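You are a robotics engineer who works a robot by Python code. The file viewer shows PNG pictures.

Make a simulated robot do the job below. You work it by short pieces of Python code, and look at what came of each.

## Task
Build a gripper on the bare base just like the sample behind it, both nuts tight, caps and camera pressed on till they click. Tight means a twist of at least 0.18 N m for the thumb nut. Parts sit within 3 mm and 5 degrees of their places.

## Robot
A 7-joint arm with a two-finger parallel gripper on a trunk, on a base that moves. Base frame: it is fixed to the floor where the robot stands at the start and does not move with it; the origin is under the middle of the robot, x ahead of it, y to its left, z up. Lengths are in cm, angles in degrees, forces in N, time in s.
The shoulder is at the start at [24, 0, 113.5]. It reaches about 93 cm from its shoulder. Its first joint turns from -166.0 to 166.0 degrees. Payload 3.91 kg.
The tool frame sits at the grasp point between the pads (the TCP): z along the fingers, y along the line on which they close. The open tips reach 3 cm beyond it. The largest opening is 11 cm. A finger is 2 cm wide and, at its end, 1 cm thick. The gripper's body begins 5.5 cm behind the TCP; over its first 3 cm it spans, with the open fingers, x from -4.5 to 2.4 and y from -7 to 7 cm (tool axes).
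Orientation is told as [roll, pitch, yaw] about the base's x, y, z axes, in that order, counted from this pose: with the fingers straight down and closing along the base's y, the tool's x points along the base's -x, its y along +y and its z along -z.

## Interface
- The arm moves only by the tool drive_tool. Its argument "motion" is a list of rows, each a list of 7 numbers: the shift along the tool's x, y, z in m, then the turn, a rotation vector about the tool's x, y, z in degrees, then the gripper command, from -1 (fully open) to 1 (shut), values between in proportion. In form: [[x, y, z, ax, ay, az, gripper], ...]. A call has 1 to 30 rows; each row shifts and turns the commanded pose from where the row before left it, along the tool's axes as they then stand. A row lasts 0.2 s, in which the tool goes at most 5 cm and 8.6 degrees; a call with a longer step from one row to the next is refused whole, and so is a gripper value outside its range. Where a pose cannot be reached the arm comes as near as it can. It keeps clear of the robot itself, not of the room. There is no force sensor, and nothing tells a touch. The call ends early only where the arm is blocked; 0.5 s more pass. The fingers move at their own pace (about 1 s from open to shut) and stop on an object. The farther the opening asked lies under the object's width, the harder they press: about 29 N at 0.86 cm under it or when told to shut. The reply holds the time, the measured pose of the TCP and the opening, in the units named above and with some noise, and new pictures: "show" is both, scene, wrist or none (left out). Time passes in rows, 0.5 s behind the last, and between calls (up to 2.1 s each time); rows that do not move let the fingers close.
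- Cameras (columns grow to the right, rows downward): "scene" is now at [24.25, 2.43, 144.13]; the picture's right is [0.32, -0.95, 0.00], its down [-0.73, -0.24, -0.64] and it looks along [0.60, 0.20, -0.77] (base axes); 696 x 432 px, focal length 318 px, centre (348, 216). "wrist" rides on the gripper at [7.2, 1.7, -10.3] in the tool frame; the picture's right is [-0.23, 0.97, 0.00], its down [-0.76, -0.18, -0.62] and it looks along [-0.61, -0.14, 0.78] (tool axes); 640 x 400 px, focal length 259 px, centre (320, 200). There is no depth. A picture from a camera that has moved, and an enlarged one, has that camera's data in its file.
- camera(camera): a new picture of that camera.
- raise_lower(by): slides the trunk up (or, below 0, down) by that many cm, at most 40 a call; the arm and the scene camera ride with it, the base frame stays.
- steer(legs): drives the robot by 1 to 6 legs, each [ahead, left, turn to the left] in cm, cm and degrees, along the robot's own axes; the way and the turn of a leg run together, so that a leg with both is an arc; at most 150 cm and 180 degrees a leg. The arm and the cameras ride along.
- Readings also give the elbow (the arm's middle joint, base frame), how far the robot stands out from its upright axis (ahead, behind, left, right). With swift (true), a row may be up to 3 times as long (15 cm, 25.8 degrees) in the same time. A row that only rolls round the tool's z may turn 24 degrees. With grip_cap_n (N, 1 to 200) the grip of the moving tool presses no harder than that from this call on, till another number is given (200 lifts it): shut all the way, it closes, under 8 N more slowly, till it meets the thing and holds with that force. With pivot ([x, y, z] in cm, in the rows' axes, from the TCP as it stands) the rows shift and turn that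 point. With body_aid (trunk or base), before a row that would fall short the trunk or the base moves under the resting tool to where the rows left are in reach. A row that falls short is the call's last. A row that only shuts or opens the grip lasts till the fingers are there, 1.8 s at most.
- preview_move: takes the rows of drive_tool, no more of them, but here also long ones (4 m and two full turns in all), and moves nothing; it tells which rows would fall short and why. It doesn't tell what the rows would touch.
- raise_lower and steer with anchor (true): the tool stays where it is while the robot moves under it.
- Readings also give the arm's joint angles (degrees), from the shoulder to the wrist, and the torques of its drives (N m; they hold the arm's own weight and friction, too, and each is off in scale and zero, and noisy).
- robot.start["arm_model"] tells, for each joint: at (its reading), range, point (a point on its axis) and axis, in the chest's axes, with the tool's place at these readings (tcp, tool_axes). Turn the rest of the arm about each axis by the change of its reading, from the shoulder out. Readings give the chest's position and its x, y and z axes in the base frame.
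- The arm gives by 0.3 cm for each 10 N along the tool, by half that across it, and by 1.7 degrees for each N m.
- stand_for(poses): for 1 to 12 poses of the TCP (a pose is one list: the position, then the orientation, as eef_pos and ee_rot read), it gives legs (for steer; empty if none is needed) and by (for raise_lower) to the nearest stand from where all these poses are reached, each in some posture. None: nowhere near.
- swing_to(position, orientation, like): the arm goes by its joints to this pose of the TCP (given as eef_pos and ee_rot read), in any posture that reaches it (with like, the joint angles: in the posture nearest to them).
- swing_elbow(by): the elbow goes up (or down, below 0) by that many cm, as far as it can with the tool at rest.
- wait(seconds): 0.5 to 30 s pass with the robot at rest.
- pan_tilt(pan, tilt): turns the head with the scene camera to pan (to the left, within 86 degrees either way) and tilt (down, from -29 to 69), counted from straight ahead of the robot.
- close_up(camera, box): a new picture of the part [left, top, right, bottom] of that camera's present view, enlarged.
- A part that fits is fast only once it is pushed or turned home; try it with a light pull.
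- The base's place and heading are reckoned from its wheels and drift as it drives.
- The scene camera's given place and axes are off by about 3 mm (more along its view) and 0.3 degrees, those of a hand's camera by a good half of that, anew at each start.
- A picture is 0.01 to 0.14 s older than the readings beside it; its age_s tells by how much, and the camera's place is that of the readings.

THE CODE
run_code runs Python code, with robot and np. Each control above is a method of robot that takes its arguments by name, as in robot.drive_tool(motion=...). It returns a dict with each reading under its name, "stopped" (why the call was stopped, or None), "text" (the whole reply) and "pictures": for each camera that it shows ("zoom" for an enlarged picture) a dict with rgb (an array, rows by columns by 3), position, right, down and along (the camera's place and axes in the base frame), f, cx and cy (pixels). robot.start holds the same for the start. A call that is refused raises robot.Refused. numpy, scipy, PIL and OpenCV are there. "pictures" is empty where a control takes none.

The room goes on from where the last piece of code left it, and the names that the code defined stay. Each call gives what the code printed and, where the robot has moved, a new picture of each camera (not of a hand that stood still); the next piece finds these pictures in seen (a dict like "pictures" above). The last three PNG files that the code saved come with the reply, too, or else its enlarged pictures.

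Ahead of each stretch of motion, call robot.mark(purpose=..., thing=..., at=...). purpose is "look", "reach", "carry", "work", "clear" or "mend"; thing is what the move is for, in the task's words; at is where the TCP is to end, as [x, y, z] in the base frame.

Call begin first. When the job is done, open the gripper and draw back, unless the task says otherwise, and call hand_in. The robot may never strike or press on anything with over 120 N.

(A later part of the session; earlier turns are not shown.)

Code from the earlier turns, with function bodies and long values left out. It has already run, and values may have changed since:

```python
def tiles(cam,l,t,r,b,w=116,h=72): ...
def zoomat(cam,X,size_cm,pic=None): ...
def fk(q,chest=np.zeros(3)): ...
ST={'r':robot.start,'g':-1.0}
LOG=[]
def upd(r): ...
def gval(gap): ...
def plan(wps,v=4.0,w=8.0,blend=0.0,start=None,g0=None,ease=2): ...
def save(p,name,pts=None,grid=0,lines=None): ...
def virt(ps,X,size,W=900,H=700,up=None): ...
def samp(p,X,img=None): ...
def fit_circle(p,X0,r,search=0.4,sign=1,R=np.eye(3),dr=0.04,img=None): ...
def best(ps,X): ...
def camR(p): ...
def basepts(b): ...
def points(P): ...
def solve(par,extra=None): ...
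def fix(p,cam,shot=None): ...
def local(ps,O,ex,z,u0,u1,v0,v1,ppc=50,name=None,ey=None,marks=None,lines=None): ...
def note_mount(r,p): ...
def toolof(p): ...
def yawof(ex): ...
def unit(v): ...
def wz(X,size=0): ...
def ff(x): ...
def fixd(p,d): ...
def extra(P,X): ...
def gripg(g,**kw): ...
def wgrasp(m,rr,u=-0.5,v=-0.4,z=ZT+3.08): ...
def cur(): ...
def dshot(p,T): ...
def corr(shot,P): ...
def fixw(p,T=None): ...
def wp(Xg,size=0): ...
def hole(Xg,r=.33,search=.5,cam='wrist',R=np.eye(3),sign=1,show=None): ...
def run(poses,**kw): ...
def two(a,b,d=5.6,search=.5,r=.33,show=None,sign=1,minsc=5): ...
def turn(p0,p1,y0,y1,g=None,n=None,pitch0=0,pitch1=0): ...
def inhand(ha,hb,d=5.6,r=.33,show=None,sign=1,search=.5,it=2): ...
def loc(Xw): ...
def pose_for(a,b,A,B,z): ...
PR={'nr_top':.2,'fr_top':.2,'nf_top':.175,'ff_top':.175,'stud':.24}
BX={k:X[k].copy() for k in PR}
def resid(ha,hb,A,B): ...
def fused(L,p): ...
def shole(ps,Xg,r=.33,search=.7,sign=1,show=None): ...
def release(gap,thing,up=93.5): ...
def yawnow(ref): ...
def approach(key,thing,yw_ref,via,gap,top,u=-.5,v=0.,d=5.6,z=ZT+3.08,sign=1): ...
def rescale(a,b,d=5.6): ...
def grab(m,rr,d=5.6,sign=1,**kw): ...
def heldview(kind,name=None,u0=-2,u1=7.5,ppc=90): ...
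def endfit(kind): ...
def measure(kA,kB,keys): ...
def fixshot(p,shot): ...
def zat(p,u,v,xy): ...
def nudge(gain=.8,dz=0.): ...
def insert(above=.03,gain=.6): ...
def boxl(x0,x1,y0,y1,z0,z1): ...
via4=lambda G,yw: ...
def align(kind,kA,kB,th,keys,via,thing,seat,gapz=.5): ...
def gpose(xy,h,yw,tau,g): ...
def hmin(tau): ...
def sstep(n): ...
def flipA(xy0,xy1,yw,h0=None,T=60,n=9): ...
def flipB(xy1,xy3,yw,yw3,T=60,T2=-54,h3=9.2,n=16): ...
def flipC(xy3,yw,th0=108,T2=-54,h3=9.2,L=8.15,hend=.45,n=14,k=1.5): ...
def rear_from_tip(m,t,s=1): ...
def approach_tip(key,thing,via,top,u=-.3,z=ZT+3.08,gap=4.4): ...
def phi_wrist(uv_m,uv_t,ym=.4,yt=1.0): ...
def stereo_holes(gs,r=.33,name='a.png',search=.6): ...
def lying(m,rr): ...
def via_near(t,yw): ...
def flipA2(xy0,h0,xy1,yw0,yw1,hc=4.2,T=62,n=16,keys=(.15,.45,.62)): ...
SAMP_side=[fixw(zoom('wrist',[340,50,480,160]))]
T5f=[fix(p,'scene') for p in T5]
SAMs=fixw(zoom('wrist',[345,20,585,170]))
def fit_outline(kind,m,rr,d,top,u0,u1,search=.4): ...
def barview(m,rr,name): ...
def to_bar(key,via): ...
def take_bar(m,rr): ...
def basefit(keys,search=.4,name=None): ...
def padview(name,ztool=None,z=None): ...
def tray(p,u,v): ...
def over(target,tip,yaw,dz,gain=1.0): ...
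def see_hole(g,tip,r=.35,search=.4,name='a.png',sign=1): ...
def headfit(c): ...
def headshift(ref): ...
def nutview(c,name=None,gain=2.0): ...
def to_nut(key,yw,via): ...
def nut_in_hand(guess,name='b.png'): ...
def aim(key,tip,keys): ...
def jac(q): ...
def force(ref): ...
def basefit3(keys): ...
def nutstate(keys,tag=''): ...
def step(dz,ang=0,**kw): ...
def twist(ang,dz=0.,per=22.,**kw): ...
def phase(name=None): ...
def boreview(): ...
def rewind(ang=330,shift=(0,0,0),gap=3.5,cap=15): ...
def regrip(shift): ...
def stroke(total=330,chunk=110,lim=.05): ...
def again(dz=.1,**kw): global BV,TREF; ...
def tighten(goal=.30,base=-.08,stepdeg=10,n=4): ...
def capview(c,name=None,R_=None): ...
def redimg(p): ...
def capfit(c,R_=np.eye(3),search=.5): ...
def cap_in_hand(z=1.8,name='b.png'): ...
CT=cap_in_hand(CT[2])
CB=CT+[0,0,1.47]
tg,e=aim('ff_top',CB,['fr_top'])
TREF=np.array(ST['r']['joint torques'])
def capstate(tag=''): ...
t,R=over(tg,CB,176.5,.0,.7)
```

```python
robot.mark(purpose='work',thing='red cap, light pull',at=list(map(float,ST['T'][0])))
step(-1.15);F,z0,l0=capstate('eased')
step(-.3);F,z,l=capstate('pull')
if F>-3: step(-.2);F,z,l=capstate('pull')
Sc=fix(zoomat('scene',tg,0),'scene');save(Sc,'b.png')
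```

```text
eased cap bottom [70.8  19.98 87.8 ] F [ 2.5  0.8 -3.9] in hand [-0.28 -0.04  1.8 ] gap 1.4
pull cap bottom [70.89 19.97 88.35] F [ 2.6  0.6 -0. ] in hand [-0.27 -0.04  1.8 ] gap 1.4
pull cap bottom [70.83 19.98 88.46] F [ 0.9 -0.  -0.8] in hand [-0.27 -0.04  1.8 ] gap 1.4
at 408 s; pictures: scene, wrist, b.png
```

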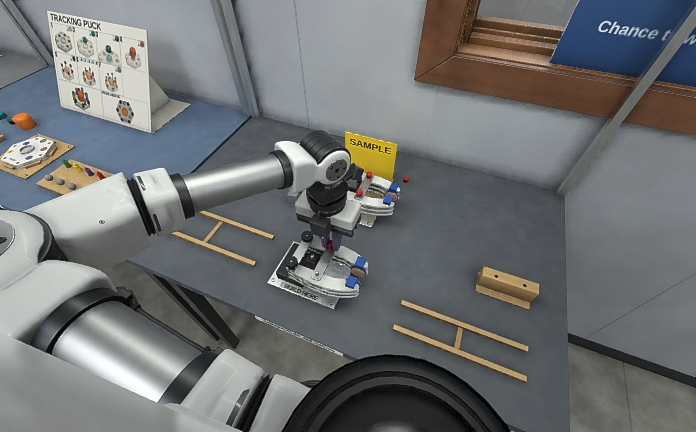

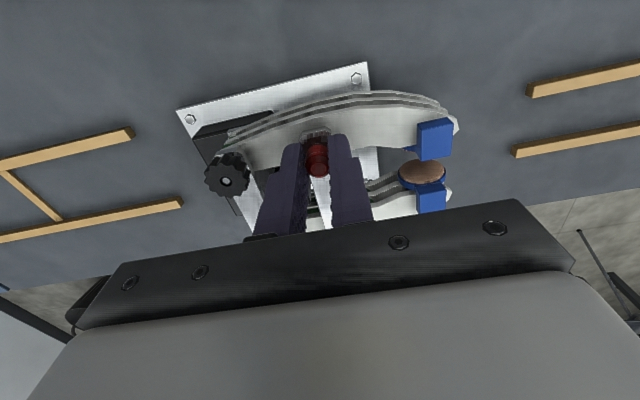

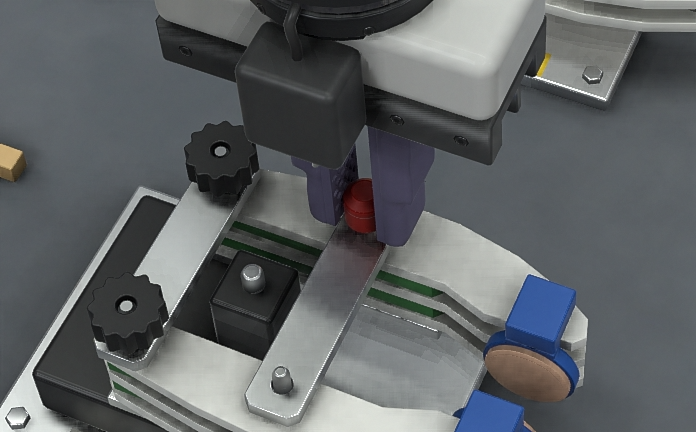

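```python
def captrack(pin,ref='stud',keep=None):
    """height of the cap's top from the scene picture, against a fixed point of the base"""
    p=fix(zoomat('scene',BX[pin],0),'scene');c0,_=fit_circle(p,BX[ref],PR[ref]+.04,.3,0,dr=.03);d=c0-BX[ref]
    img=redimg(p);o=np.array(p['position']);a=unit((BX[pin]-o)*[1,1,0]);b=np.cross([0,0,1],a)
    th=np.radians(np.linspace(-35,35,15));E=np.cos(th)[:,None]*a+np.sin(th)[:,None]*b;zs=np.arange(88.9,91,.005)
    Q=np.array([*(BX[pin]+d)[:2],0])+(zs-.28)[:,None,None]*[0,0,1];sc=(samp(p,Q+E*.69,img)-samp(p,Q+E*.78,img)).mean(-1)
    Q=np.array([*(BX[pin]+d)[:2],0])+(zs-1.47)[:,None,None]*[0,0,1];sc2=(samp(p,Q-E*.65,img)-samp(p,Q-E*.75,img)).mean(-1)
    if keep is not None: keep.append(virt(p,BX[pin]+d,4.5,300,300)['rgb'])
    return round(zs[sc.argmax()],3),round(zs[sc2.argmax()],3)
KP=[];print(captrack('ff_top',keep=KP))
p0,R=cur();robot.mark(purpose='mend',thing='red cap, far pin',at=[float(p0[0]),float(p0[1]),91.6])
run(plan([(p0+[0,0,.8],R,None,.6)],ease=1));print(captrack('ff_top',keep=KP))
CT=cap_in_hand(1.38);CB=CT+[0,0,1.47]
tg,e=aim('ff_top',CB,['fr_top']);TREF=np.array(ST['r']['joint torques'])
save(np.hstack(KP),'c.png')
```

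```text
(np.float64(90.015), np.float64(89.915))
t 409.0 tcp [70.82 20.   92.48] rpy [  0.48  -0.02 176.52] err [-0.04 -0.02 -0.05] [-0.01  0.02  0.02] gap 1.4 q [-90.8, 101.0, 96.1, 126.5, 84.2, 78.4, -31.0] stop None
(np.float64(90.77), np.float64(90.705))
cap top in hand [-0.008  0.032  1.38 ] 64.2
using ['fr_top']
base offset [ 0.006 -0.04   0.   ] 10.0
offset [ 0.016 -0.067  0.725]
at 409 s; pictures: scene, wrist, b.png, a.png, c.png
```

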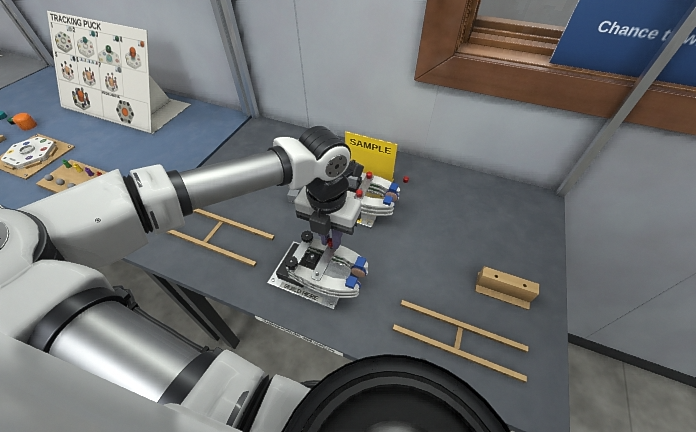

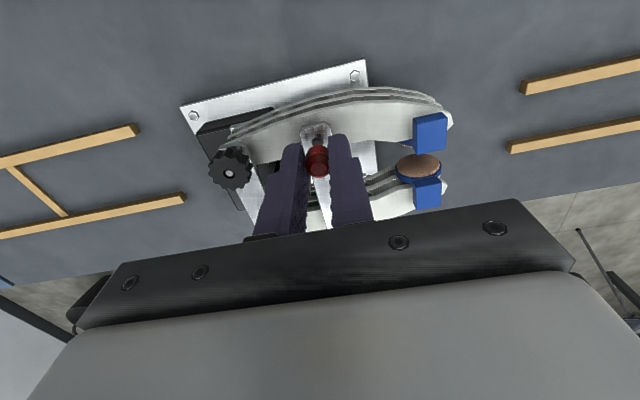

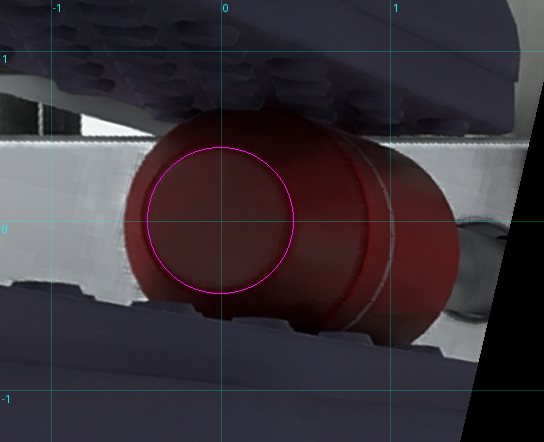

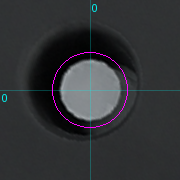

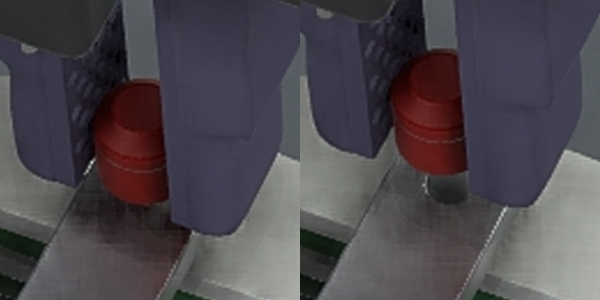

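```python
t,R=over(tg,CB,176.5,.1,.6);run(plan([(t,R,None,.6),(t-[0,0,.62],R,None,.4)],ease=1));print('set',captrack('ff_top',keep=KP),force(TREF))
g=gval(2.2);r=upd(robot.drive_tool(motion=[[0,0,0,0,0,0,g],[0,0,-.006,0,0,0,g],[0,0,0,0,0,0,g]]));ST['g']=g;cur();TREF=np.array(r['joint torques']);print('resting',captrack('ff_top',keep=KP),ST['T'][0])
gripg(1.0);print('gripped',captrack('ff_top',keep=KP),force(TREF))
robot.mark(purpose='work',thing='red cap, press it on',at=[float(t[0]),float(t[1]),91.4])
for i in range(7):
    step(.18);F=force(TREF);print('z',ST['T'][0][2].round(2),'F',F,'cap',captrack('ff_top',keep=KP),'gap',ST['r']['finger_gap'])
    if F[2]>21: break
save(np.hstack(KP[2:][::2]),'c.png');save(wp(ST['T'][0]+ST['T'][1]@CB,0),'a.png')
```

```text
t 410.1 tcp [70.87 20.04 91.2 ] rpy [  0.    -0.25 176.48] err [ 0.06  0.03 -0.03] [-0.   -0.25  0.02] gap 1.4 q [-90.1, 100.4, 97.9, 126.5, 86.0, 77.7, -31.7] stop None
set (np.float64(89.735), np.float64(89.64)) [-0.6  0.   2.5]
resting (np.float64(89.53), np.float64(89.43)) [70.879 20.003 91.929]
t 412.1 tcp [70.86 19.99 91.94] gap 1.42 None
gripped (np.float64(89.555), np.float64(89.445)) [-0.6 -0.   1.1]
z 91.9 F [-1.5  0.1  6.9] cap (np.float64(89.685), np.float64(89.615)) gap 1.42
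z 91.9 F [-2.   0.2 11.4] cap (np.float64(89.685), np.float64(89.57)) gap 1.42
z 91.77 F [-2.6 -0.2 13. ] cap (np.float64(89.615), np.float64(89.55)) gap 1.42
z 91.75 F [-2.8 -0.1 17.8] cap (np.float64(89.6), np.float64(89.52)) gap 1.42
z 91.77 F [-3.3  0.6 21.7] cap (np.float64(89.435), np.float64(89.295)) gap 1.42
at 414 s; pictures: scene, wrist, c.png, a.png
```

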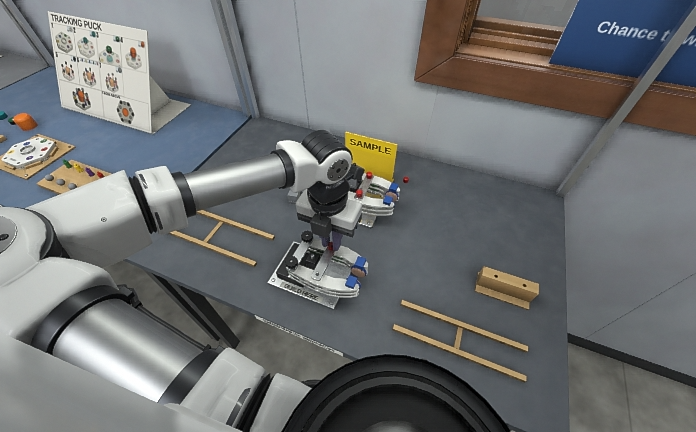

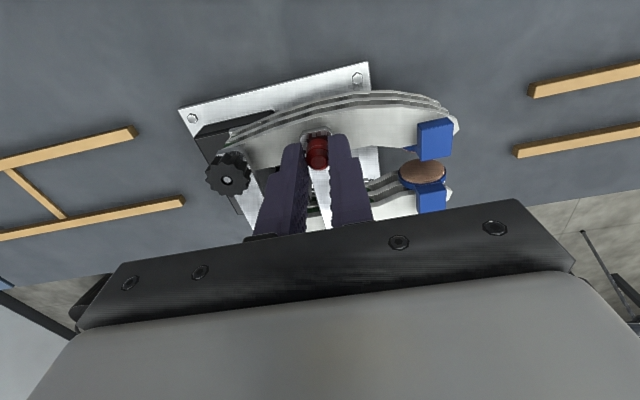

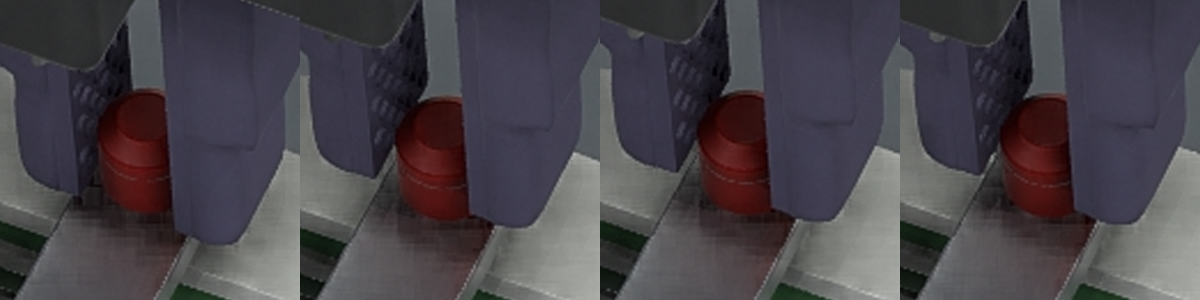

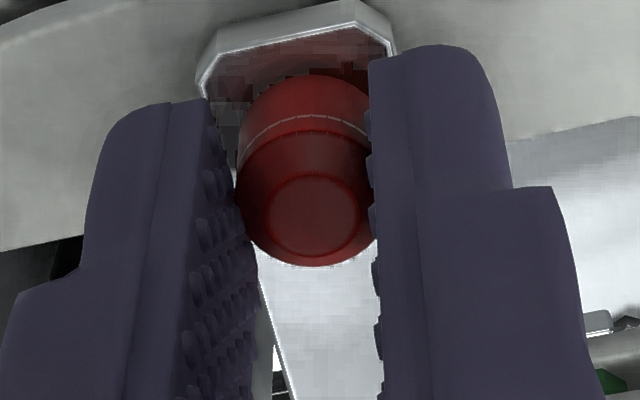

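```python
import inspect
print(force(TREF)); print(ST)
```

```text
[-3.3  0.6 21.7]
{'r': {'stopped': None, 'text': "time: 413.9\neef_pos: [70.91, 20.02, 91.78]\nee_rot: [-0.1, -0.1, 176.4]\nfinger_gap: 1.42\njoint angles: [-90.1, 100.7, 97.3, 126.4, 85.5, 78.0, -31.6]\njoint torques: [2.13, 9.95, -1.02, -1.08, 0.31, -0.47, -0.15]\nelbow: [40.38, 37.22, 119.42]\njoints allow a turn about the tool's z of: [200.0, -140.0]\ntrunk travel left (down, up): [-65.0, 3.3]\nrobot x, y, heading: [12.46, 1.73, -0.1]\nstands out: [68.1, 34.0, 42.7, 34.0]\nchest position: [26.63, 1.89, 113.28]\nchest axes: [[1.0, 0.0006, 0.0014], [-0.0006, 1.0, 0.0004], [-0.0014, -0.0004, 1.0]]\nhead pan, tilt: [18.5, 50.6]", 'time': 413.9, 'eef_pos': [70.91, 20.02, 91.78], 'ee_rot': [-0.1, -0.1, 176.4], 'finger_gap': 1.42, 'joint angles': [-90.1, 100.7, 97.3, 126.4, 85.5, 78.0, -31.6], 'joint torques': [2.13, 9.95, -1.02, -1.08, 0.31, -0.47, -0.15], 'elbow': [40.38, 37.22, 119.42], "joints allow a turn about the tool's z of": [200.0, -140.0], 'trunk travel left (down, up)': [-65.0, 3.3], 'robot x, y, heading': [12.46, 1.73, -0.1], 'stands out': [68.1, 34.0, 42.7, 34.0], 'chest position': [26.63, 1.89, 113.28], 'chest axes': [[1.0, 0.0006, 0.0014], [-0.0006, 1.0, 0.0004], [-0.0014, -0.0004, 1.0]], 'head pan, tilt': [18.5, 50.6], 'pictures': {}}, 'g': 1.0, 'cmd': (array([70.809, 20.015, 91.237]), array([[ 0.998, -0.061,  0.   ],
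       [-0.061, -0.998,  0.   ],
       [ 0.   ,  0.   , -1.   ]])), 'w': {'position': array([ 78.02,  17.78, 101.99]), 'right': array([-0.286, -0.958, -0.001]), 'down': array([-0.749,  0.223,  0.624]), 'along': array([-0.598,  0.179, -0.781]), 'f': 259.4, 'cx': 320.0, 'cy': 200.0, 'age_s': 0.033, 'rgb': array([[[ 90,  98, 103],
        [ 91,  98, 103],
        [ 89,  95, 100],
        ...,
        [104, 111, 116],
        [105, 111, 116],
        [105, 110, 115]],

       [[ 92,  99, 104],
        [ 91,  97, 103],
        [ 89,  96, 101],
        ...,
        [104, 111, 116],
        [103, 110, 115],
        [104, 111, 116]],

       [[ 91,  98, 104],
        [ 92,  99, 104],
        [ 91,  98, 103],
        ...,
        [103, 110, 115],
        [103, 110, 115],
        [104, 111, 117]],

       ...,

       [[150, 157, 158],
        [150, 156, 158],
        [150, 156, 157],
        ...,
        [126, 129, 128],
        [125, 128, 128],
        [125, 128, 128]],

       [[150, 157, 160],
        [150, 157, 159],
        [151, 157, 159],
        ...,
        [126, 129, 129],
        [125, 128, 128],
        [124, 128, 128]],

       [[150, 158, 160],
        [149, 158, 159],
        [150, 157, 158],
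        ...,
        [125, 129, 129],
        [125, 129, 129],
        [125, 130, 129]]], shape=(400, 640, 3), dtype=uint8)}, 'T': (array([70.887, 19.969, 91.767]), array([[ 0.998, -0.061, -0.002],
       [-0.061, -0.998,  0.002],
       [-0.002, -0.002, -1.   ]]))}
at 414 s; pictures: none, as the robot has not moved
```

```python
robot.mark(purpose='work',thing='red cap',at=[70.87,20.0,91.9])
r=step(-0.7); print(ST['T'][0].round(3), force(TREF), r['finger_gap'])
W0=ST['w']
z0=robot.close_up(camera='wrist',box=[250,130,410,230])['pictures']['zoom']
from PIL import Image
Image.fromarray(z0['rgb']).save('a.png')
```

```text
[70.906 19.968 91.761] [-1.1  0.1  2.6] 1.42
at 414 s; pictures: scene, wrist, a.png
```

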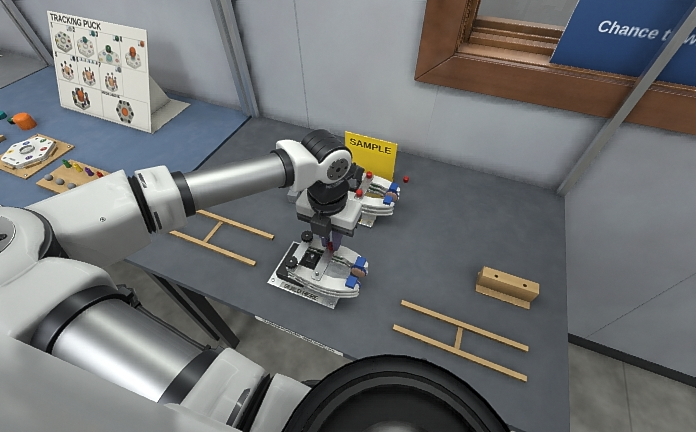

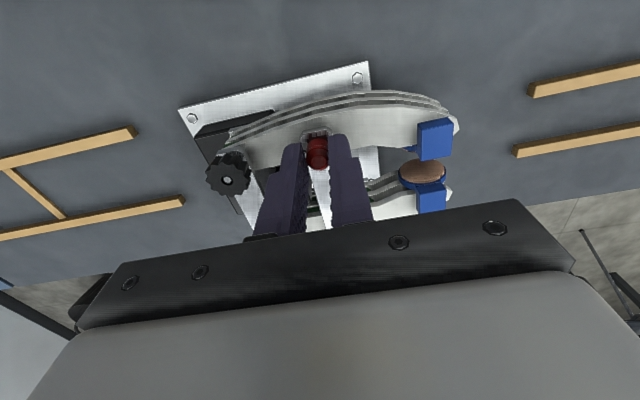

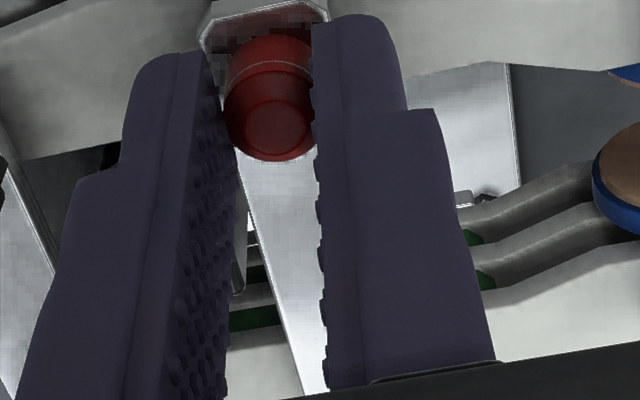

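```python
r=step(-0.2); print(ST['T'][0].round(3), force(TREF), r['finger_gap'])
z1=robot.close_up(camera='wrist',box=[250,130,410,230])['pictures']['zoom']
Image.fromarray(np.hstack([z0['rgb'],z1['rgb']])).save('a.png')
```

```text
[70.907 19.935 91.76 ] [ 0.3  0.1 -0.6] 1.42
at 415 s; pictures: scene, wrist, a.png
```

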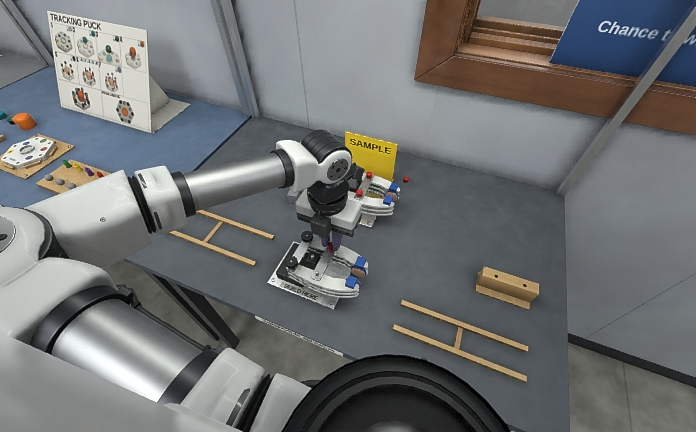

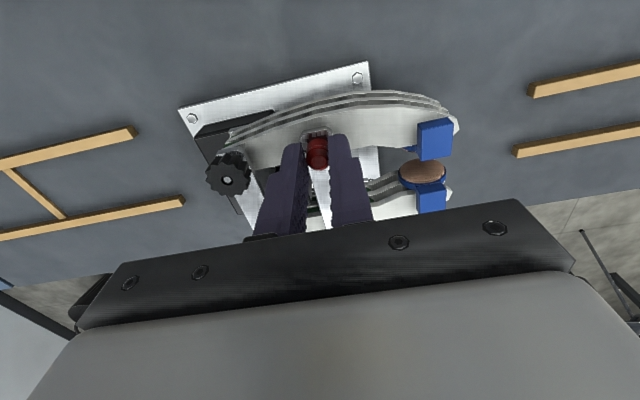

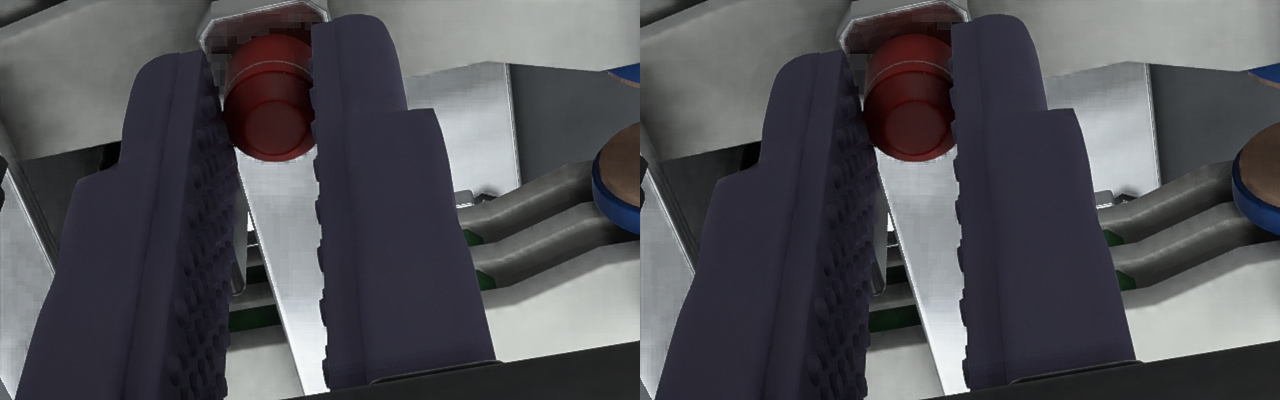

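```python
r=step(-0.13); print(ST['T'][0].round(3), force(TREF), r['finger_gap'])
z2=robot.close_up(camera='wrist',box=[250,130,410,230])['pictures']['zoom']
Image.fromarray(np.hstack([z1['rgb'],z2['rgb']])).save('a.png')
import cv2
def shift_of(a,b,box):
    l,t,r_,b_=box
    A=cv2.cvtColor(a[t:b_,l:r_],cv2.COLOR_RGB2GRAY).astype(np.float32);B=cv2.cvtColor(b[t:b_,l:r_],cv2.COLOR_RGB2GRAY).astype(np.float32)
    return np.round(cv2.phaseCorrelate(A,B,cv2.createHanningWindow(A.shape[::-1],cv2.CV_32F))[0],2)
print('bg',shift_of(z1['rgb'],z2['rgb'],(430,20,640,320)),'cap',shift_of(z1['rgb'],z2['rgb'],(225,25,315,165)))
```

```text
[70.854 20.019 92.287] [-0.  -0.2  0.7] 1.42
bg [ -3.69 -11.27] cap [ 0.39 -0.27]
at 416 s; pictures: scene, wrist, a.png
```

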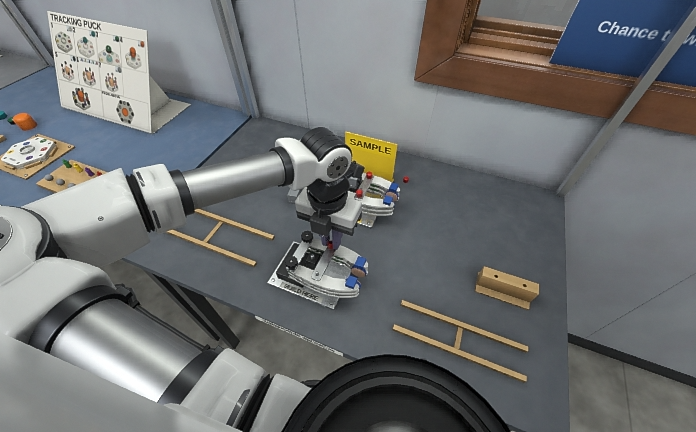

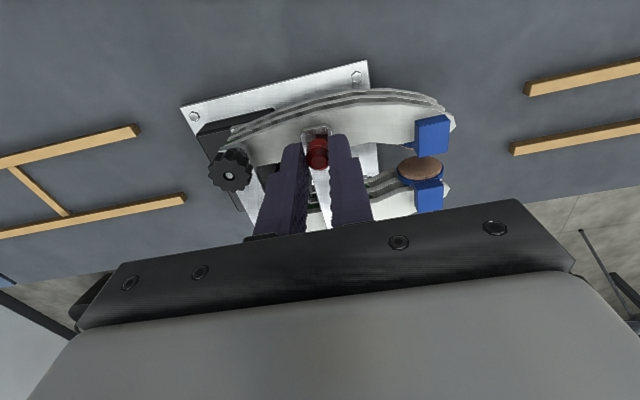

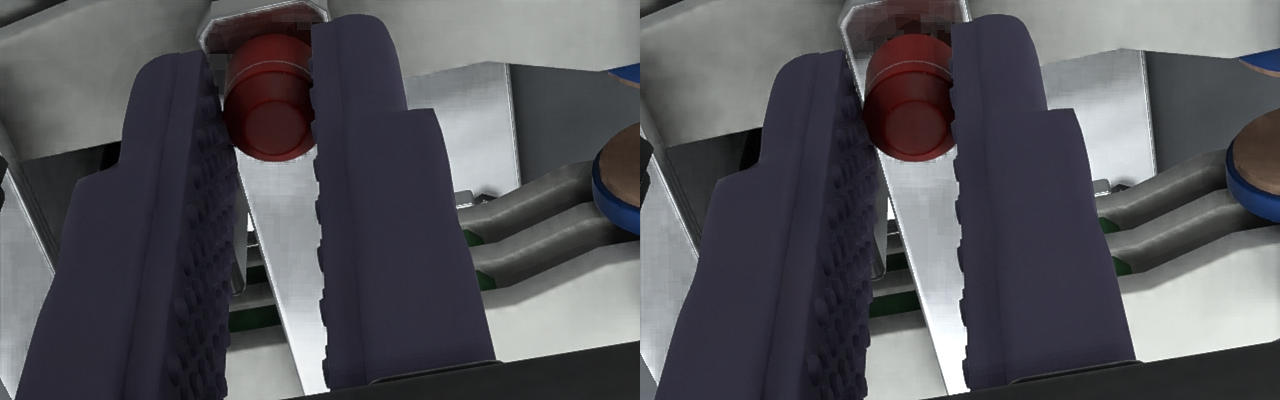

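```python
def forceL(L,ref):
    J=jac(np.array(L['joint angles']));d=np.array(L['joint torques'])-ref;w=np.array([1/.4,1/.4,1/.3,1/.4,1/.1,1/.12,0])
    return np.linalg.lstsq(J[:3].T*w[:,None],-d*w,rcond=None)[0].round(1)
for L in LOG[-42:]:
    A=np.array(L['chest axes']).T;a_,_,_=fk(np.array(L['joint angles']));a_=A@a_+L['chest position']
    print(L['time'],L['eef_pos'],a_.round(2),L['finger_gap'],L['joint torques'],forceL(L,TREF),L['chest position'][2],L['elbow'][2])
```

```text
368.5 [64.37, 26.01, 91.49] [64.36 26.02 91.57] 2.47 [1.32, 14.17, -7.62, -1.36, 0.21, 0.13, -0.09] [-0.5 -0.7 -0.1] 113.26 117.52
373.3 [64.3, 26.09, 91.54] [64.39 26.19 91.44] 2.47 [0.92, 13.59, -6.74, -1.09, -0.06, 0.01, -0.04] [-0.2  0.4  2.3] 113.52 121.58
376.6 [64.28, 26.01, 91.43] [64.34 26.23 91.3 ] 2.47 [0.3, 15.6, -7.89, -1.5, 0.68, 0.47, -0.15] [ 0.5 -3.3 -1.8] 113.54 117.47
381.4 [64.27, 26.05, 91.46] [64.24 26.13 91.49] 2.47 [1.38, 13.49, -6.73, -1.34, -0.1, 0.12, -0.03] [0.  0.4 2.2] 113.43 121.39
383.3 [64.28, 25.91, 91.34] [64.4  25.97 91.41] 2.47 [0.22, 14.78, -6.43, -0.84, 0.0, 0.92, -0.07] [ 3.6 -1.3  0.2] 113.7 118.8
385.0 [64.22, 25.98, 91.44] [64.22 26.09 91.35] 2.47 [0.5, 14.76, -7.93, -1.8, 0.51, 0.42, -0.08] [ 0.3 -2.5 -1.5] 113.21 117.7
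389.5 [64.23, 26.03, 91.45] [64.23 26.12 91.4 ] 2.44 [1.54, 14.15, -6.69, -0.91, 0.02, 0.09, -0.18] [-0.1  0.2  2.1] 113.25 121.07
390.2 [64.27, 26.17, 91.45] [64.27 26.16 91.39] 2.43 [0.52, 14.47, -7.04, -0.38, -0.37, 0.52, -0.09] [ 2.8  0.9 -1.2] 113.23 120.94
390.8 [64.3, 26.18, 91.44] [64.34 26.11 91.43] 2.43 [1.17, 13.83, -7.06, 0.11, -0.73, 0.44, -0.07] [ 2.9  2.7 -1.2] 113.8 120.07
391.5 [64.42, 26.12, 91.37] [64.39 26.04 91.44] 2.43 [0.91, 14.07, -6.92, -0.64, -0.24, 0.72, -0.07] [ 2.9  0.3 -0.5] 113.78 120.17
392.1 [64.45, 26.1, 91.36] [64.28 26.1  91.4 ] 2.43 [0.86, 14.15, -6.92, -0.43, -0.07, 0.53, -0.09] [ 2.  -0.   0.1] 113.55 119.29
392.7 [64.47, 26.07, 91.36] [64.34 26.08 91.39] 2.43 [0.08, 14.72, -6.61, 0.48, -0.67, 1.15, 0.0] [ 6.1  1.3 -2.3] 113.57 119.37
393.3 [64.36, 26.05, 91.31] [64.35 26.06 91.43] 2.43 [0.1, 14.69, -6.9, -1.22, -0.01, 1.12, 0.13] [ 4.2 -1.6 -1.4] 113.57 118.8
393.8 [64.35, 26.04, 91.31] [64.33 26.11 91.42] 2.43 [-0.27, 14.54, -6.99, -0.94, 0.27, 1.0, 0.21] [ 3.4 -2.3 -0.7] 113.58 118.94
394.3 [64.31, 26.03, 91.31] [64.26 26.07 91.41] 2.44 [0.7, 15.19, -7.05, -0.37, 0.25, 0.79, 0.36] [ 2.6 -1.6 -1. ] 113.58 118.94
395.3 [64.26, 26.11, 91.45] [64.15 26.09 91.52] 3.64 [1.38, 14.25, -7.01, -1.01, -0.01, 0.02, -0.1] [-0.2  0.3  1.1] 113.58 118.94
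397.7 [69.99, 38.2, 86.96] [70.02 38.02 86.84] 2.98 [1.89, 17.16, -7.88, -0.61, 0.14, -0.09, -0.15] [-0.4 -0.4 -3. ] 113.54 115.57
399.0 [70.27, 38.08, 83.36] [70.14 37.98 83.25] 2.98 [1.01, 17.52, -7.89, -0.25, 0.13, -0.06, -0.14] [ 0.2 -0.5 -3.7] 113.54 113.93
399.7 [70.27, 38.08, 83.36] [70.15 38.01 83.25] 1.39 [1.37, 17.7, -7.84, -0.52, 0.05, -0.01, -0.12] [ 0.4 -0.2 -3.9] 113.54 113.93
402.4 [70.54, 20.15, 94.38] [70.63 20.08 94.42] 1.39 [1.38, 14.33, -7.19, -1.8, 0.14, -0.1, -0.15] [-1.2 -0.2  1.1] 113.28 120.6
403.4 [70.69, 20.15, 92.47] [70.79 20.22 92.5 ] 1.39 [1.17, 14.27, -7.3, -1.06, 0.11, -0.06, -0.14] [-0.7  0.   0.7] 113.28 119.73
404.4 [70.8, 20.09, 91.64] [70.9  20.12 91.57] 1.39 [1.49, 13.69, -6.19, -1.26, 0.03, 0.05, -0.16] [-0.4  0.1  3.7] 113.29 118.79
404.7 [70.8, 20.09, 91.63] [70.87 20.1  91.6 ] 1.39 [1.85, 12.42, -4.56, -1.25, 0.11, -0.08, -0.14] [-1.2  0.4  9.4] 113.3 118.79
405.2 [70.96, 20.03, 91.49] [70.93 20.05 91.4 ] 1.39 [1.63, 11.58, -2.82, -0.98, 0.07, 0.02, -0.16] [-0.7  0.3 14.1] 113.24 118.91
405.6 [70.94, 20.02, 91.49] [70.88 20.07 91.42] 1.38 [1.16, 10.11, -0.21, 0.43, -0.37, 0.14, -0.13] [ 1.4  1.5 20.7] 113.29 118.91
406.0 [70.96, 20.04, 91.34] [70.94 20.06 91.36] 1.41 [1.58, 9.06, 0.54, -0.33, 0.13, -0.48, -0.11] [-2.5  1.3 25.8] 113.29 119.39
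406.6 [70.76, 20.04, 91.04] [70.87 20.06 91.02] 1.47 [1.93, 8.75, 1.1, 0.02, -0.16, -0.18, -0.12] [-0.8  1.9 26.4] 113.27 119.0
407.1 [70.77, 20.04, 91.04] [70.82 19.88 91.11] 1.4 [0.86, 14.63, -8.07, -0.4, -0.33, 0.25, -0.14] [ 1.8  0.9 -3.1] 113.21 118.68
407.7 [71.01, 20.11, 91.65] [70.88 19.99 91.57] 1.4 [1.07, 13.9, -6.74, -0.99, -0.36, 0.34, -0.08] [1.9 0.7 0.7] 113.26 119.45
408.1 [70.77, 20.08, 91.78] [70.89 20.03 91.7 ] 1.4 [1.22, 14.74, -7.26, -1.14, -0.02, 0.08, -0.07] [ 0.1  0.  -0.1] 113.25 119.47
409.0 [70.85, 20.01, 92.54] [70.81 20.05 92.47] 1.4 [1.48, 14.78, -7.48, -1.52, -0.03, 0.09, -0.09] [-0.   0.1 -0.7] 113.25 119.79
410.1 [70.81, 20.12, 91.2] [70.84 19.97 91.22] 1.4 [1.57, 14.12, -6.87, -1.26, 0.08, 0.01, -0.15] [-0.6  0.1  1.8] 113.25 119.29
411.3 [70.89, 19.98, 91.96] [70.89 20.04 91.91] 2.21 [1.11, 14.67, -7.27, -1.26, -0.01, 0.05, -0.08] [0. 0. 0.] 113.25 119.53
412.1 [70.88, 19.98, 91.97] [70.87 20.01 91.91] 1.42 [1.3, 14.2, -7.12, -1.3, 0.08, 0.0, -0.11] [-0.6 -0.   1.1] 113.25 119.53
412.5 [70.88, 19.98, 91.95] [70.82 20.   91.85] 1.42 [1.76, 12.97, -5.45, -1.31, 0.18, -0.11, -0.15] [-1.5  0.1  6.9] 113.26 119.53
412.9 [70.88, 19.98, 91.93] [70.88 19.94 91.87] 1.42 [1.9, 12.12, -4.06, -1.27, 0.21, -0.21, -0.17] [-2.   0.2 11.4] 113.27 119.47
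413.2 [70.91, 20.02, 91.78] [70.88 19.99 91.79] 1.42 [1.84, 11.9, -3.68, -1.47, 0.36, -0.28, -0.12] [-2.6 -0.2 13. ] 113.26 119.47
413.5 [70.91, 20.02, 91.78] [70.87 20.05 91.74] 1.42 [1.92, 10.77, -2.2, -1.33, 0.39, -0.29, -0.16] [-2.8 -0.1 17.8] 113.27 119.47
413.9 [70.91, 20.02, 91.78] [70.87 19.98 91.78] 1.42 [2.13, 9.95, -1.02, -1.08, 0.31, -0.47, -0.15] [-3.3  0.6 21.7] 113.28 119.42
414.4 [70.92, 20.03, 91.78] [70.9  19.96 91.76] 1.42 [0.98, 14.2, -6.68, -1.12, 0.11, -0.19, -0.1] [-1.1  0.1  2.6] 113.21 119.76
414.8 [70.92, 20.03, 91.78] [70.9  19.87 91.76] 1.42 [0.78, 14.82, -7.39, -0.97, -0.05, 0.05, -0.09] [ 0.3  0.1 -0.6] 113.24 119.76
416.0 [70.84, 20.08, 92.4] [70.78 20.01 92.31] 1.42 [1.1, 14.41, -7.05, -1.47, 0.01, 0.09, -0.07] [-0.  -0.2  0.7] 113.34 119.92
at 416 s; pictures: none, as the robot has not moved
```

```python
def rowsz(dzs,g=None,**kw):
    g=ST['g'] if g is None else g
    r=upd(robot.drive_tool(motion=[[0,0,d/100,0,0,0,float(g)] for d in dzs],**kw));ST['g']=g;cur();return r
def rep(tag):
    r=ST['r'];print(tag,'t',r['time'],'eef',r['eef_pos'],'fused',ST['T'][0].round(2),'F',force(TREF),'gap',r['finger_gap'],r['stopped'])
robot.mark(purpose='mend',thing='red cap, far pin',at=[70.9,20.0,91.77])
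rowsz([-.3,-.3,0,.3,.3,.25,.2,0]);rep('down')
robot.mark(purpose='work',thing='red cap, press it on',at=[70.9,20.0,91.77])
for i in range(5):
    rowsz([.3 if i==0 else .2,0]);rep('press')
    if force(TREF)[2]>18: break
z3=robot.close_up(camera='wrist',box=[250,130,410,230])['pictures']['zoom']
Image.fromarray(np.hstack([z0['rgb'],z3['rgb']])).save('a.png')
```

```text
down t 417.7 eef [70.98, 20.04, 91.92] fused [70.85 20.05 91.93] F [-0.4 -0.   5.5] gap 1.42 None
press t 418.3 eef [70.95, 20.1, 91.7] fused [70.84 20.05 91.79] F [-0.4 -0.1  8. ] gap 1.42 None
press t 418.8 eef [70.95, 20.1, 91.7] fused [70.93 20.06 91.78] F [-1.3  0.1 12.6] gap 1.42 None
press t 419.3 eef [70.95, 20.09, 91.7] fused [70.92 20.05 91.79] F [-1.8  0.4 17.8] gap 1.42 None
press t 419.8 eef [70.95, 20.09, 91.7] fused [70.95 20.03 91.78] F [-2.7  0.4 22.9] gap 1.42 None
at 420 s; pictures: scene, wrist, a.png
```

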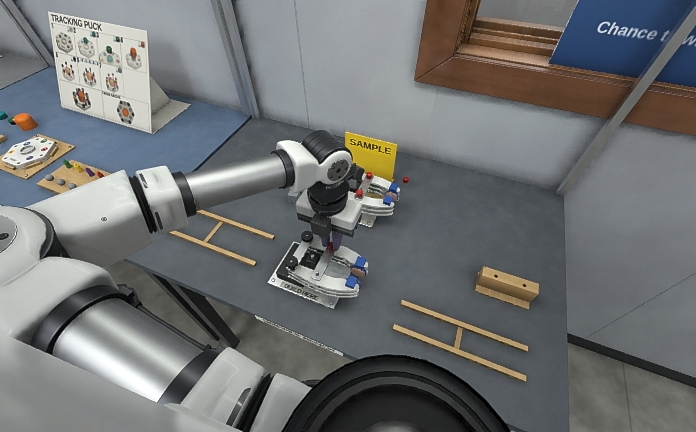

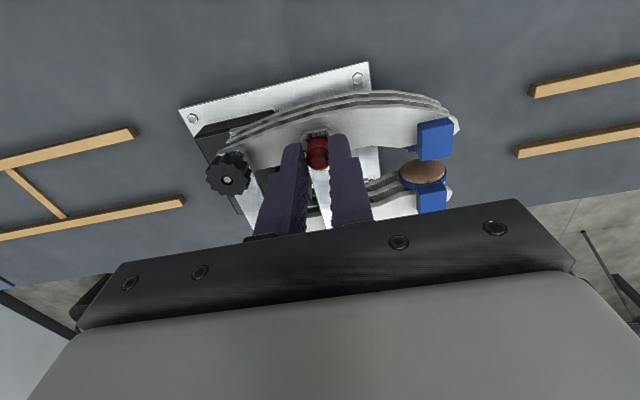

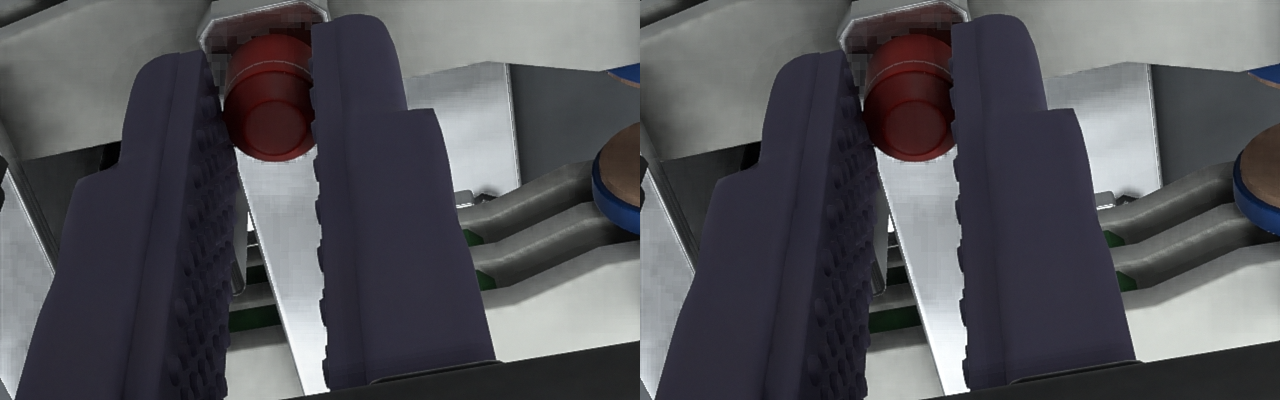

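```python
robot.mark(purpose='work',thing='red cap, light pull',at=[70.9,20.0,92.2])
rowsz([-.35,-.35,0]);rep('eased')
rowsz([0,0,0],grip_cap_n=3);rep('weak grip')
if ST['r']['finger_gap']>1.44:
    rowsz([-.2,-.2,-.2,0]);rep('pulled')
z4=robot.close_up(camera='wrist',box=[250,130,410,230])['pictures']['zoom']
Image.fromarray(np.hstack([z3['rgb'],z4['rgb']])).save('a.png')
print('bg',shift_of(z3['rgb'],z4['rgb'],(430,20,640,320)),'cap',shift_of(z3['rgb'],z4['rgb'],(225,25,315,165)))
```

```text
eased t 420.5 eef [70.96, 20.1, 91.7] fused [70.95 20.06 91.76] F [-2.  -0.2  9.4] gap 1.42 None
weak grip t 421.3 eef [70.9, 20.04, 91.61] fused [70.92 20.   91.65] F [-1.4 -0.3  5.4] gap 1.51 None
pulled t 423.0 eef [70.85, 20.07, 91.94] fused [70.9  20.02 91.9 ] F [-0.7 -0.3  1.4] gap 1.48 None
bg [ 0.04 -6.16] cap [ 0.35 -1.29]
at 423 s; pictures: scene, wrist, a.png
```

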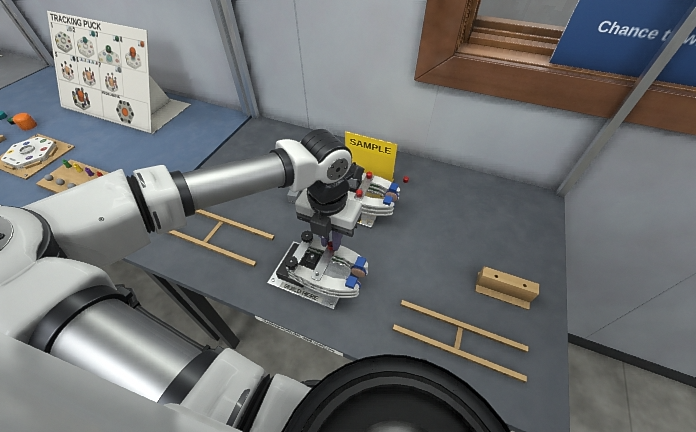

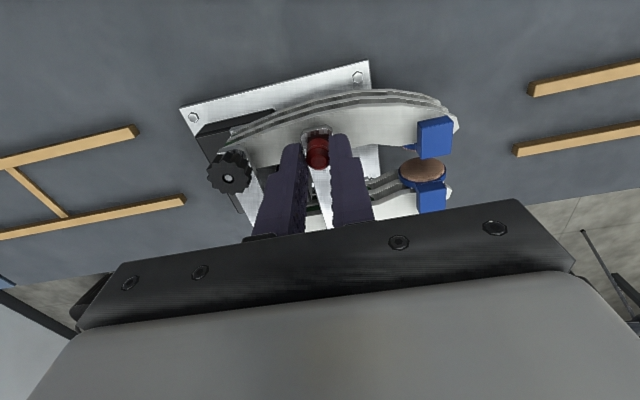

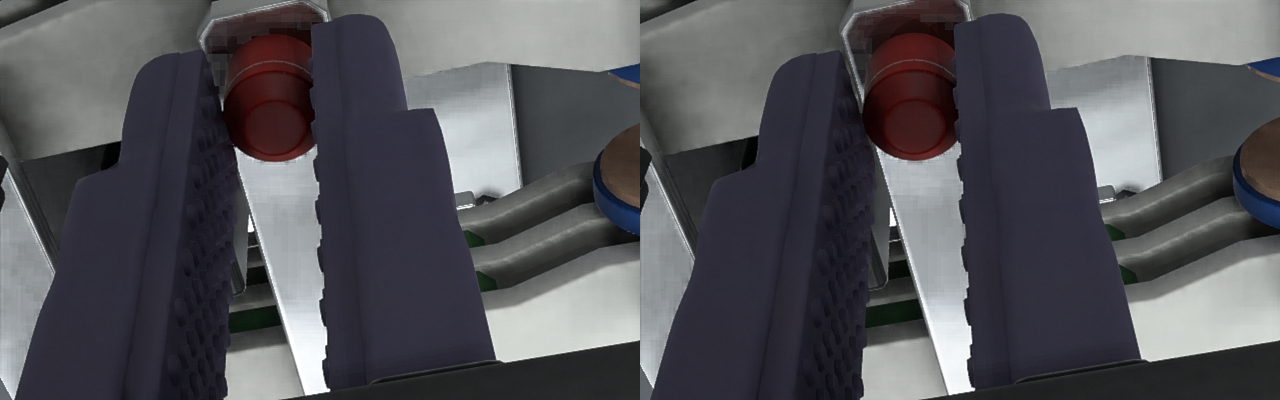

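```python
rowsz([-.2,-.2,0]);rep('pulled')
z5=robot.close_up(camera='wrist',box=[250,120,410,220])['pictures']['zoom']
z5b=robot.close_up(camera='wrist',box=[250,130,410,230])['pictures']['zoom']
Image.fromarray(np.hstack([z4['rgb'],z5b['rgb']])).save('a.png')
print('bg',shift_of(z4['rgb'],z5b['rgb'],(430,20,640,320)),'cap',shift_of(z4['rgb'],z5b['rgb'],(235,40,305,165)))
```

```text
pulled t 423.7 eef [71.0, 20.04, 92.34] fused [70.93 20.01 92.28] F [0.1 0.  0.5] gap 1.48 None
bg [-3.15 -8.99] cap [0.17 0.35]
at 424 s; pictures: scene, wrist, a.png
```

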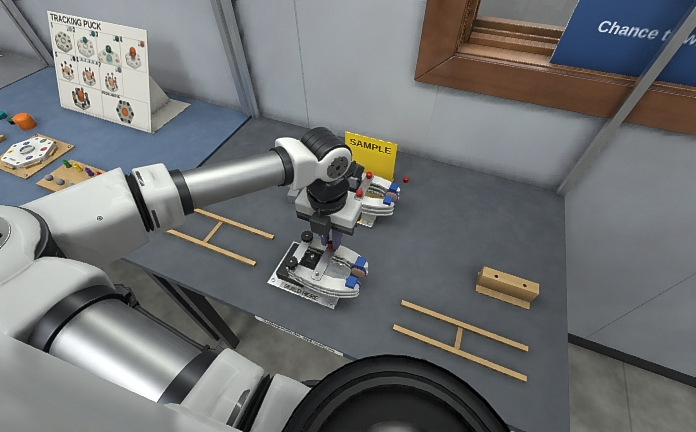

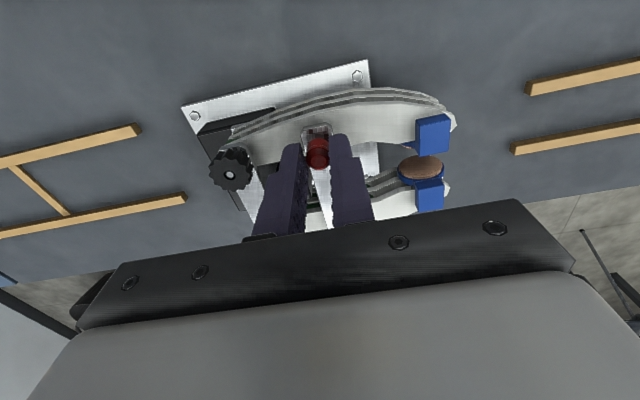

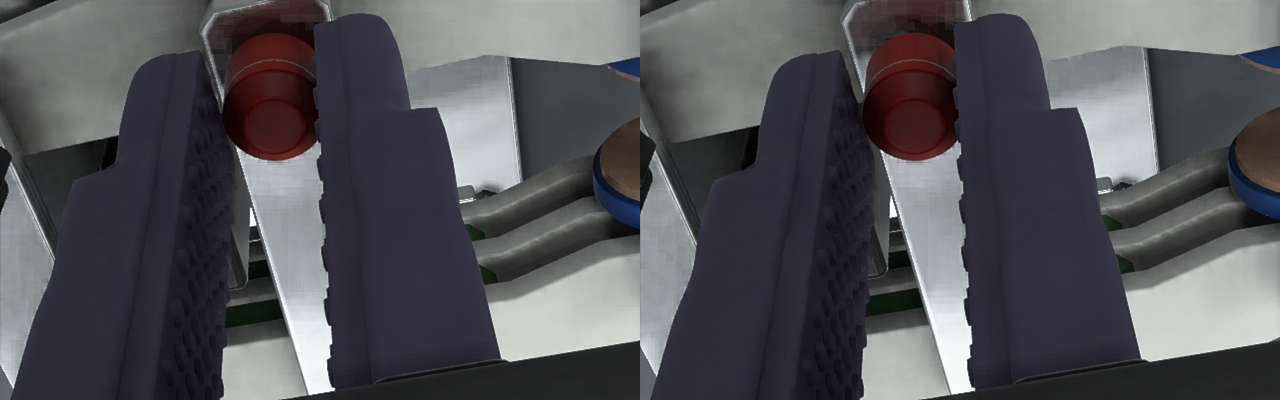

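```python
print(len(KP));save(np.hstack(KP[2:]),'c.png')
for i in range(3,len(KP)): print(i,shift_of(KP[3],KP[i],(100,60,200,190)),shift_of(KP[3],KP[i],(40,170,200,300)))
pa=robot.close_up(camera='scene',box=[325,160,441,232])['pictures']['zoom']
pb=robot.close_up(camera='scene',box=[268,222,384,294])['pictures']['zoom']
Image.fromarray(np.hstack([pa['rgb'],pb['rgb']])).save('a.png')
print(type(SAMs),type(SAMP_side),type(T5f),len(T5f))
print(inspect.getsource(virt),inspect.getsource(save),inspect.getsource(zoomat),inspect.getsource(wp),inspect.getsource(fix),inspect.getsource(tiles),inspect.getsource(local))
```

```text
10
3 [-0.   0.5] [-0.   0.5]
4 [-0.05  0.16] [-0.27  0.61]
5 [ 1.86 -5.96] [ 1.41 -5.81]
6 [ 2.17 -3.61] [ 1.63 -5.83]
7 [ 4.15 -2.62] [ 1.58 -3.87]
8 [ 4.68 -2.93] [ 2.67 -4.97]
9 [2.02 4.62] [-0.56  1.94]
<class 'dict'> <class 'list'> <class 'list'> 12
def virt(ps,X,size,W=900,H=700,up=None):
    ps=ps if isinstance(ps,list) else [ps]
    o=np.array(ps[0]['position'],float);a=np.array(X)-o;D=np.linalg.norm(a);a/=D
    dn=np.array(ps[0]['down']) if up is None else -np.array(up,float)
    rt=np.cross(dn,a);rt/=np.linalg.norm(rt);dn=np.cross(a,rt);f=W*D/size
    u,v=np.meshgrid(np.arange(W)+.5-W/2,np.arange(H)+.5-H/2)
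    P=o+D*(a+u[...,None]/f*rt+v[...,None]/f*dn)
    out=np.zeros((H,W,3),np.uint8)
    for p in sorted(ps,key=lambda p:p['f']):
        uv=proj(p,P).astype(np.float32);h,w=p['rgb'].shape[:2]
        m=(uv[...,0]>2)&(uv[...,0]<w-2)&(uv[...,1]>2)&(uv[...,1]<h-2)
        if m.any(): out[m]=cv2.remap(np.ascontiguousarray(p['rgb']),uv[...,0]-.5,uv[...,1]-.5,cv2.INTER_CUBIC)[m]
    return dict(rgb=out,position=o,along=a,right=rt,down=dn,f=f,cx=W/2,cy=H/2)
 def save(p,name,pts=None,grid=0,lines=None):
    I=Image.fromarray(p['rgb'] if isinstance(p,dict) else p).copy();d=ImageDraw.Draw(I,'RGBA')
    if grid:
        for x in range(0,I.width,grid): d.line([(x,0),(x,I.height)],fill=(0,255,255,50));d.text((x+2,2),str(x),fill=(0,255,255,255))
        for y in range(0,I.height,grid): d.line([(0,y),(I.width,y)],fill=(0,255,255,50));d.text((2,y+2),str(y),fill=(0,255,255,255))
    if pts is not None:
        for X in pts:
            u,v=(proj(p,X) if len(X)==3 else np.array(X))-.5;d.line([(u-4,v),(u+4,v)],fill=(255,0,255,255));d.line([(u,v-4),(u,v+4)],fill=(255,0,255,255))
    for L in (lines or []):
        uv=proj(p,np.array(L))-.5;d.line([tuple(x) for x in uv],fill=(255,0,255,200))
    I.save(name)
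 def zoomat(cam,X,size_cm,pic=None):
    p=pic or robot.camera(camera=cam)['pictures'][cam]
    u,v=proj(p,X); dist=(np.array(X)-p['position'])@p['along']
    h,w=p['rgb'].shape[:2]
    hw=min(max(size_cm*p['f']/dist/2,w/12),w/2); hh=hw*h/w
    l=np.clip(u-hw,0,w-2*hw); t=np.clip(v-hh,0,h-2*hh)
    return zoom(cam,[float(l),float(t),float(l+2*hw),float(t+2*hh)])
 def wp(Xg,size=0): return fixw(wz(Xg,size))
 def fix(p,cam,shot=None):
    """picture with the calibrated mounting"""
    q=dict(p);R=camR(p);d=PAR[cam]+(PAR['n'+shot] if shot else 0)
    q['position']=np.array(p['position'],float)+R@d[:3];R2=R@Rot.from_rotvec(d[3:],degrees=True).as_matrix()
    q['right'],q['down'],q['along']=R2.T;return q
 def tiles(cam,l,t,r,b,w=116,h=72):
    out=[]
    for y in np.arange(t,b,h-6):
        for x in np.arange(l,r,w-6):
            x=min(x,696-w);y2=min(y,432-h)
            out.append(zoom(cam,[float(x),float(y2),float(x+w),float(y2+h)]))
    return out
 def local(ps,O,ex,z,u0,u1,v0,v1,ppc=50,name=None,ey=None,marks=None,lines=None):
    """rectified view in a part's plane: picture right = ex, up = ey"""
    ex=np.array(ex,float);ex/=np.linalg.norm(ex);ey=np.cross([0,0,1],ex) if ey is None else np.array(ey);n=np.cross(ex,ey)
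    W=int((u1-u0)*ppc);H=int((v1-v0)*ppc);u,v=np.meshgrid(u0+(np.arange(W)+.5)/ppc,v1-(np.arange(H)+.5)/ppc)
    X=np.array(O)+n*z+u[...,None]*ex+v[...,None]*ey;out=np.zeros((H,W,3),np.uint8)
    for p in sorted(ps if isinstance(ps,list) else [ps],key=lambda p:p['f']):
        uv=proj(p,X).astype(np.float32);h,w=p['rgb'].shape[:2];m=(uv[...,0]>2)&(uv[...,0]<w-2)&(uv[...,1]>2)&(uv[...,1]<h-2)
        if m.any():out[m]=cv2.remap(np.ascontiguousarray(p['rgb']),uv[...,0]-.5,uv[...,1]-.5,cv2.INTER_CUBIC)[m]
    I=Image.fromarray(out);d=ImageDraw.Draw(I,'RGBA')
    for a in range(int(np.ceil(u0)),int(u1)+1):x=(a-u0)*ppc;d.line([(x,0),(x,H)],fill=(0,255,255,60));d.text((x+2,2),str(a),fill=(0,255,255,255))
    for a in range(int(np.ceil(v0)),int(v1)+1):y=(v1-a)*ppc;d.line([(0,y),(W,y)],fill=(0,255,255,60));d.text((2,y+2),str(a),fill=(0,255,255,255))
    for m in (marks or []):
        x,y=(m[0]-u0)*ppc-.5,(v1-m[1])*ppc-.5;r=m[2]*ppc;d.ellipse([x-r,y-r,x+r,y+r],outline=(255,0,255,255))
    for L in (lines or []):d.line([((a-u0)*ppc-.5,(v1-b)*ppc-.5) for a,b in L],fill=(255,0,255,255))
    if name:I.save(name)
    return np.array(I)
at 424 s; pictures: a.png
```

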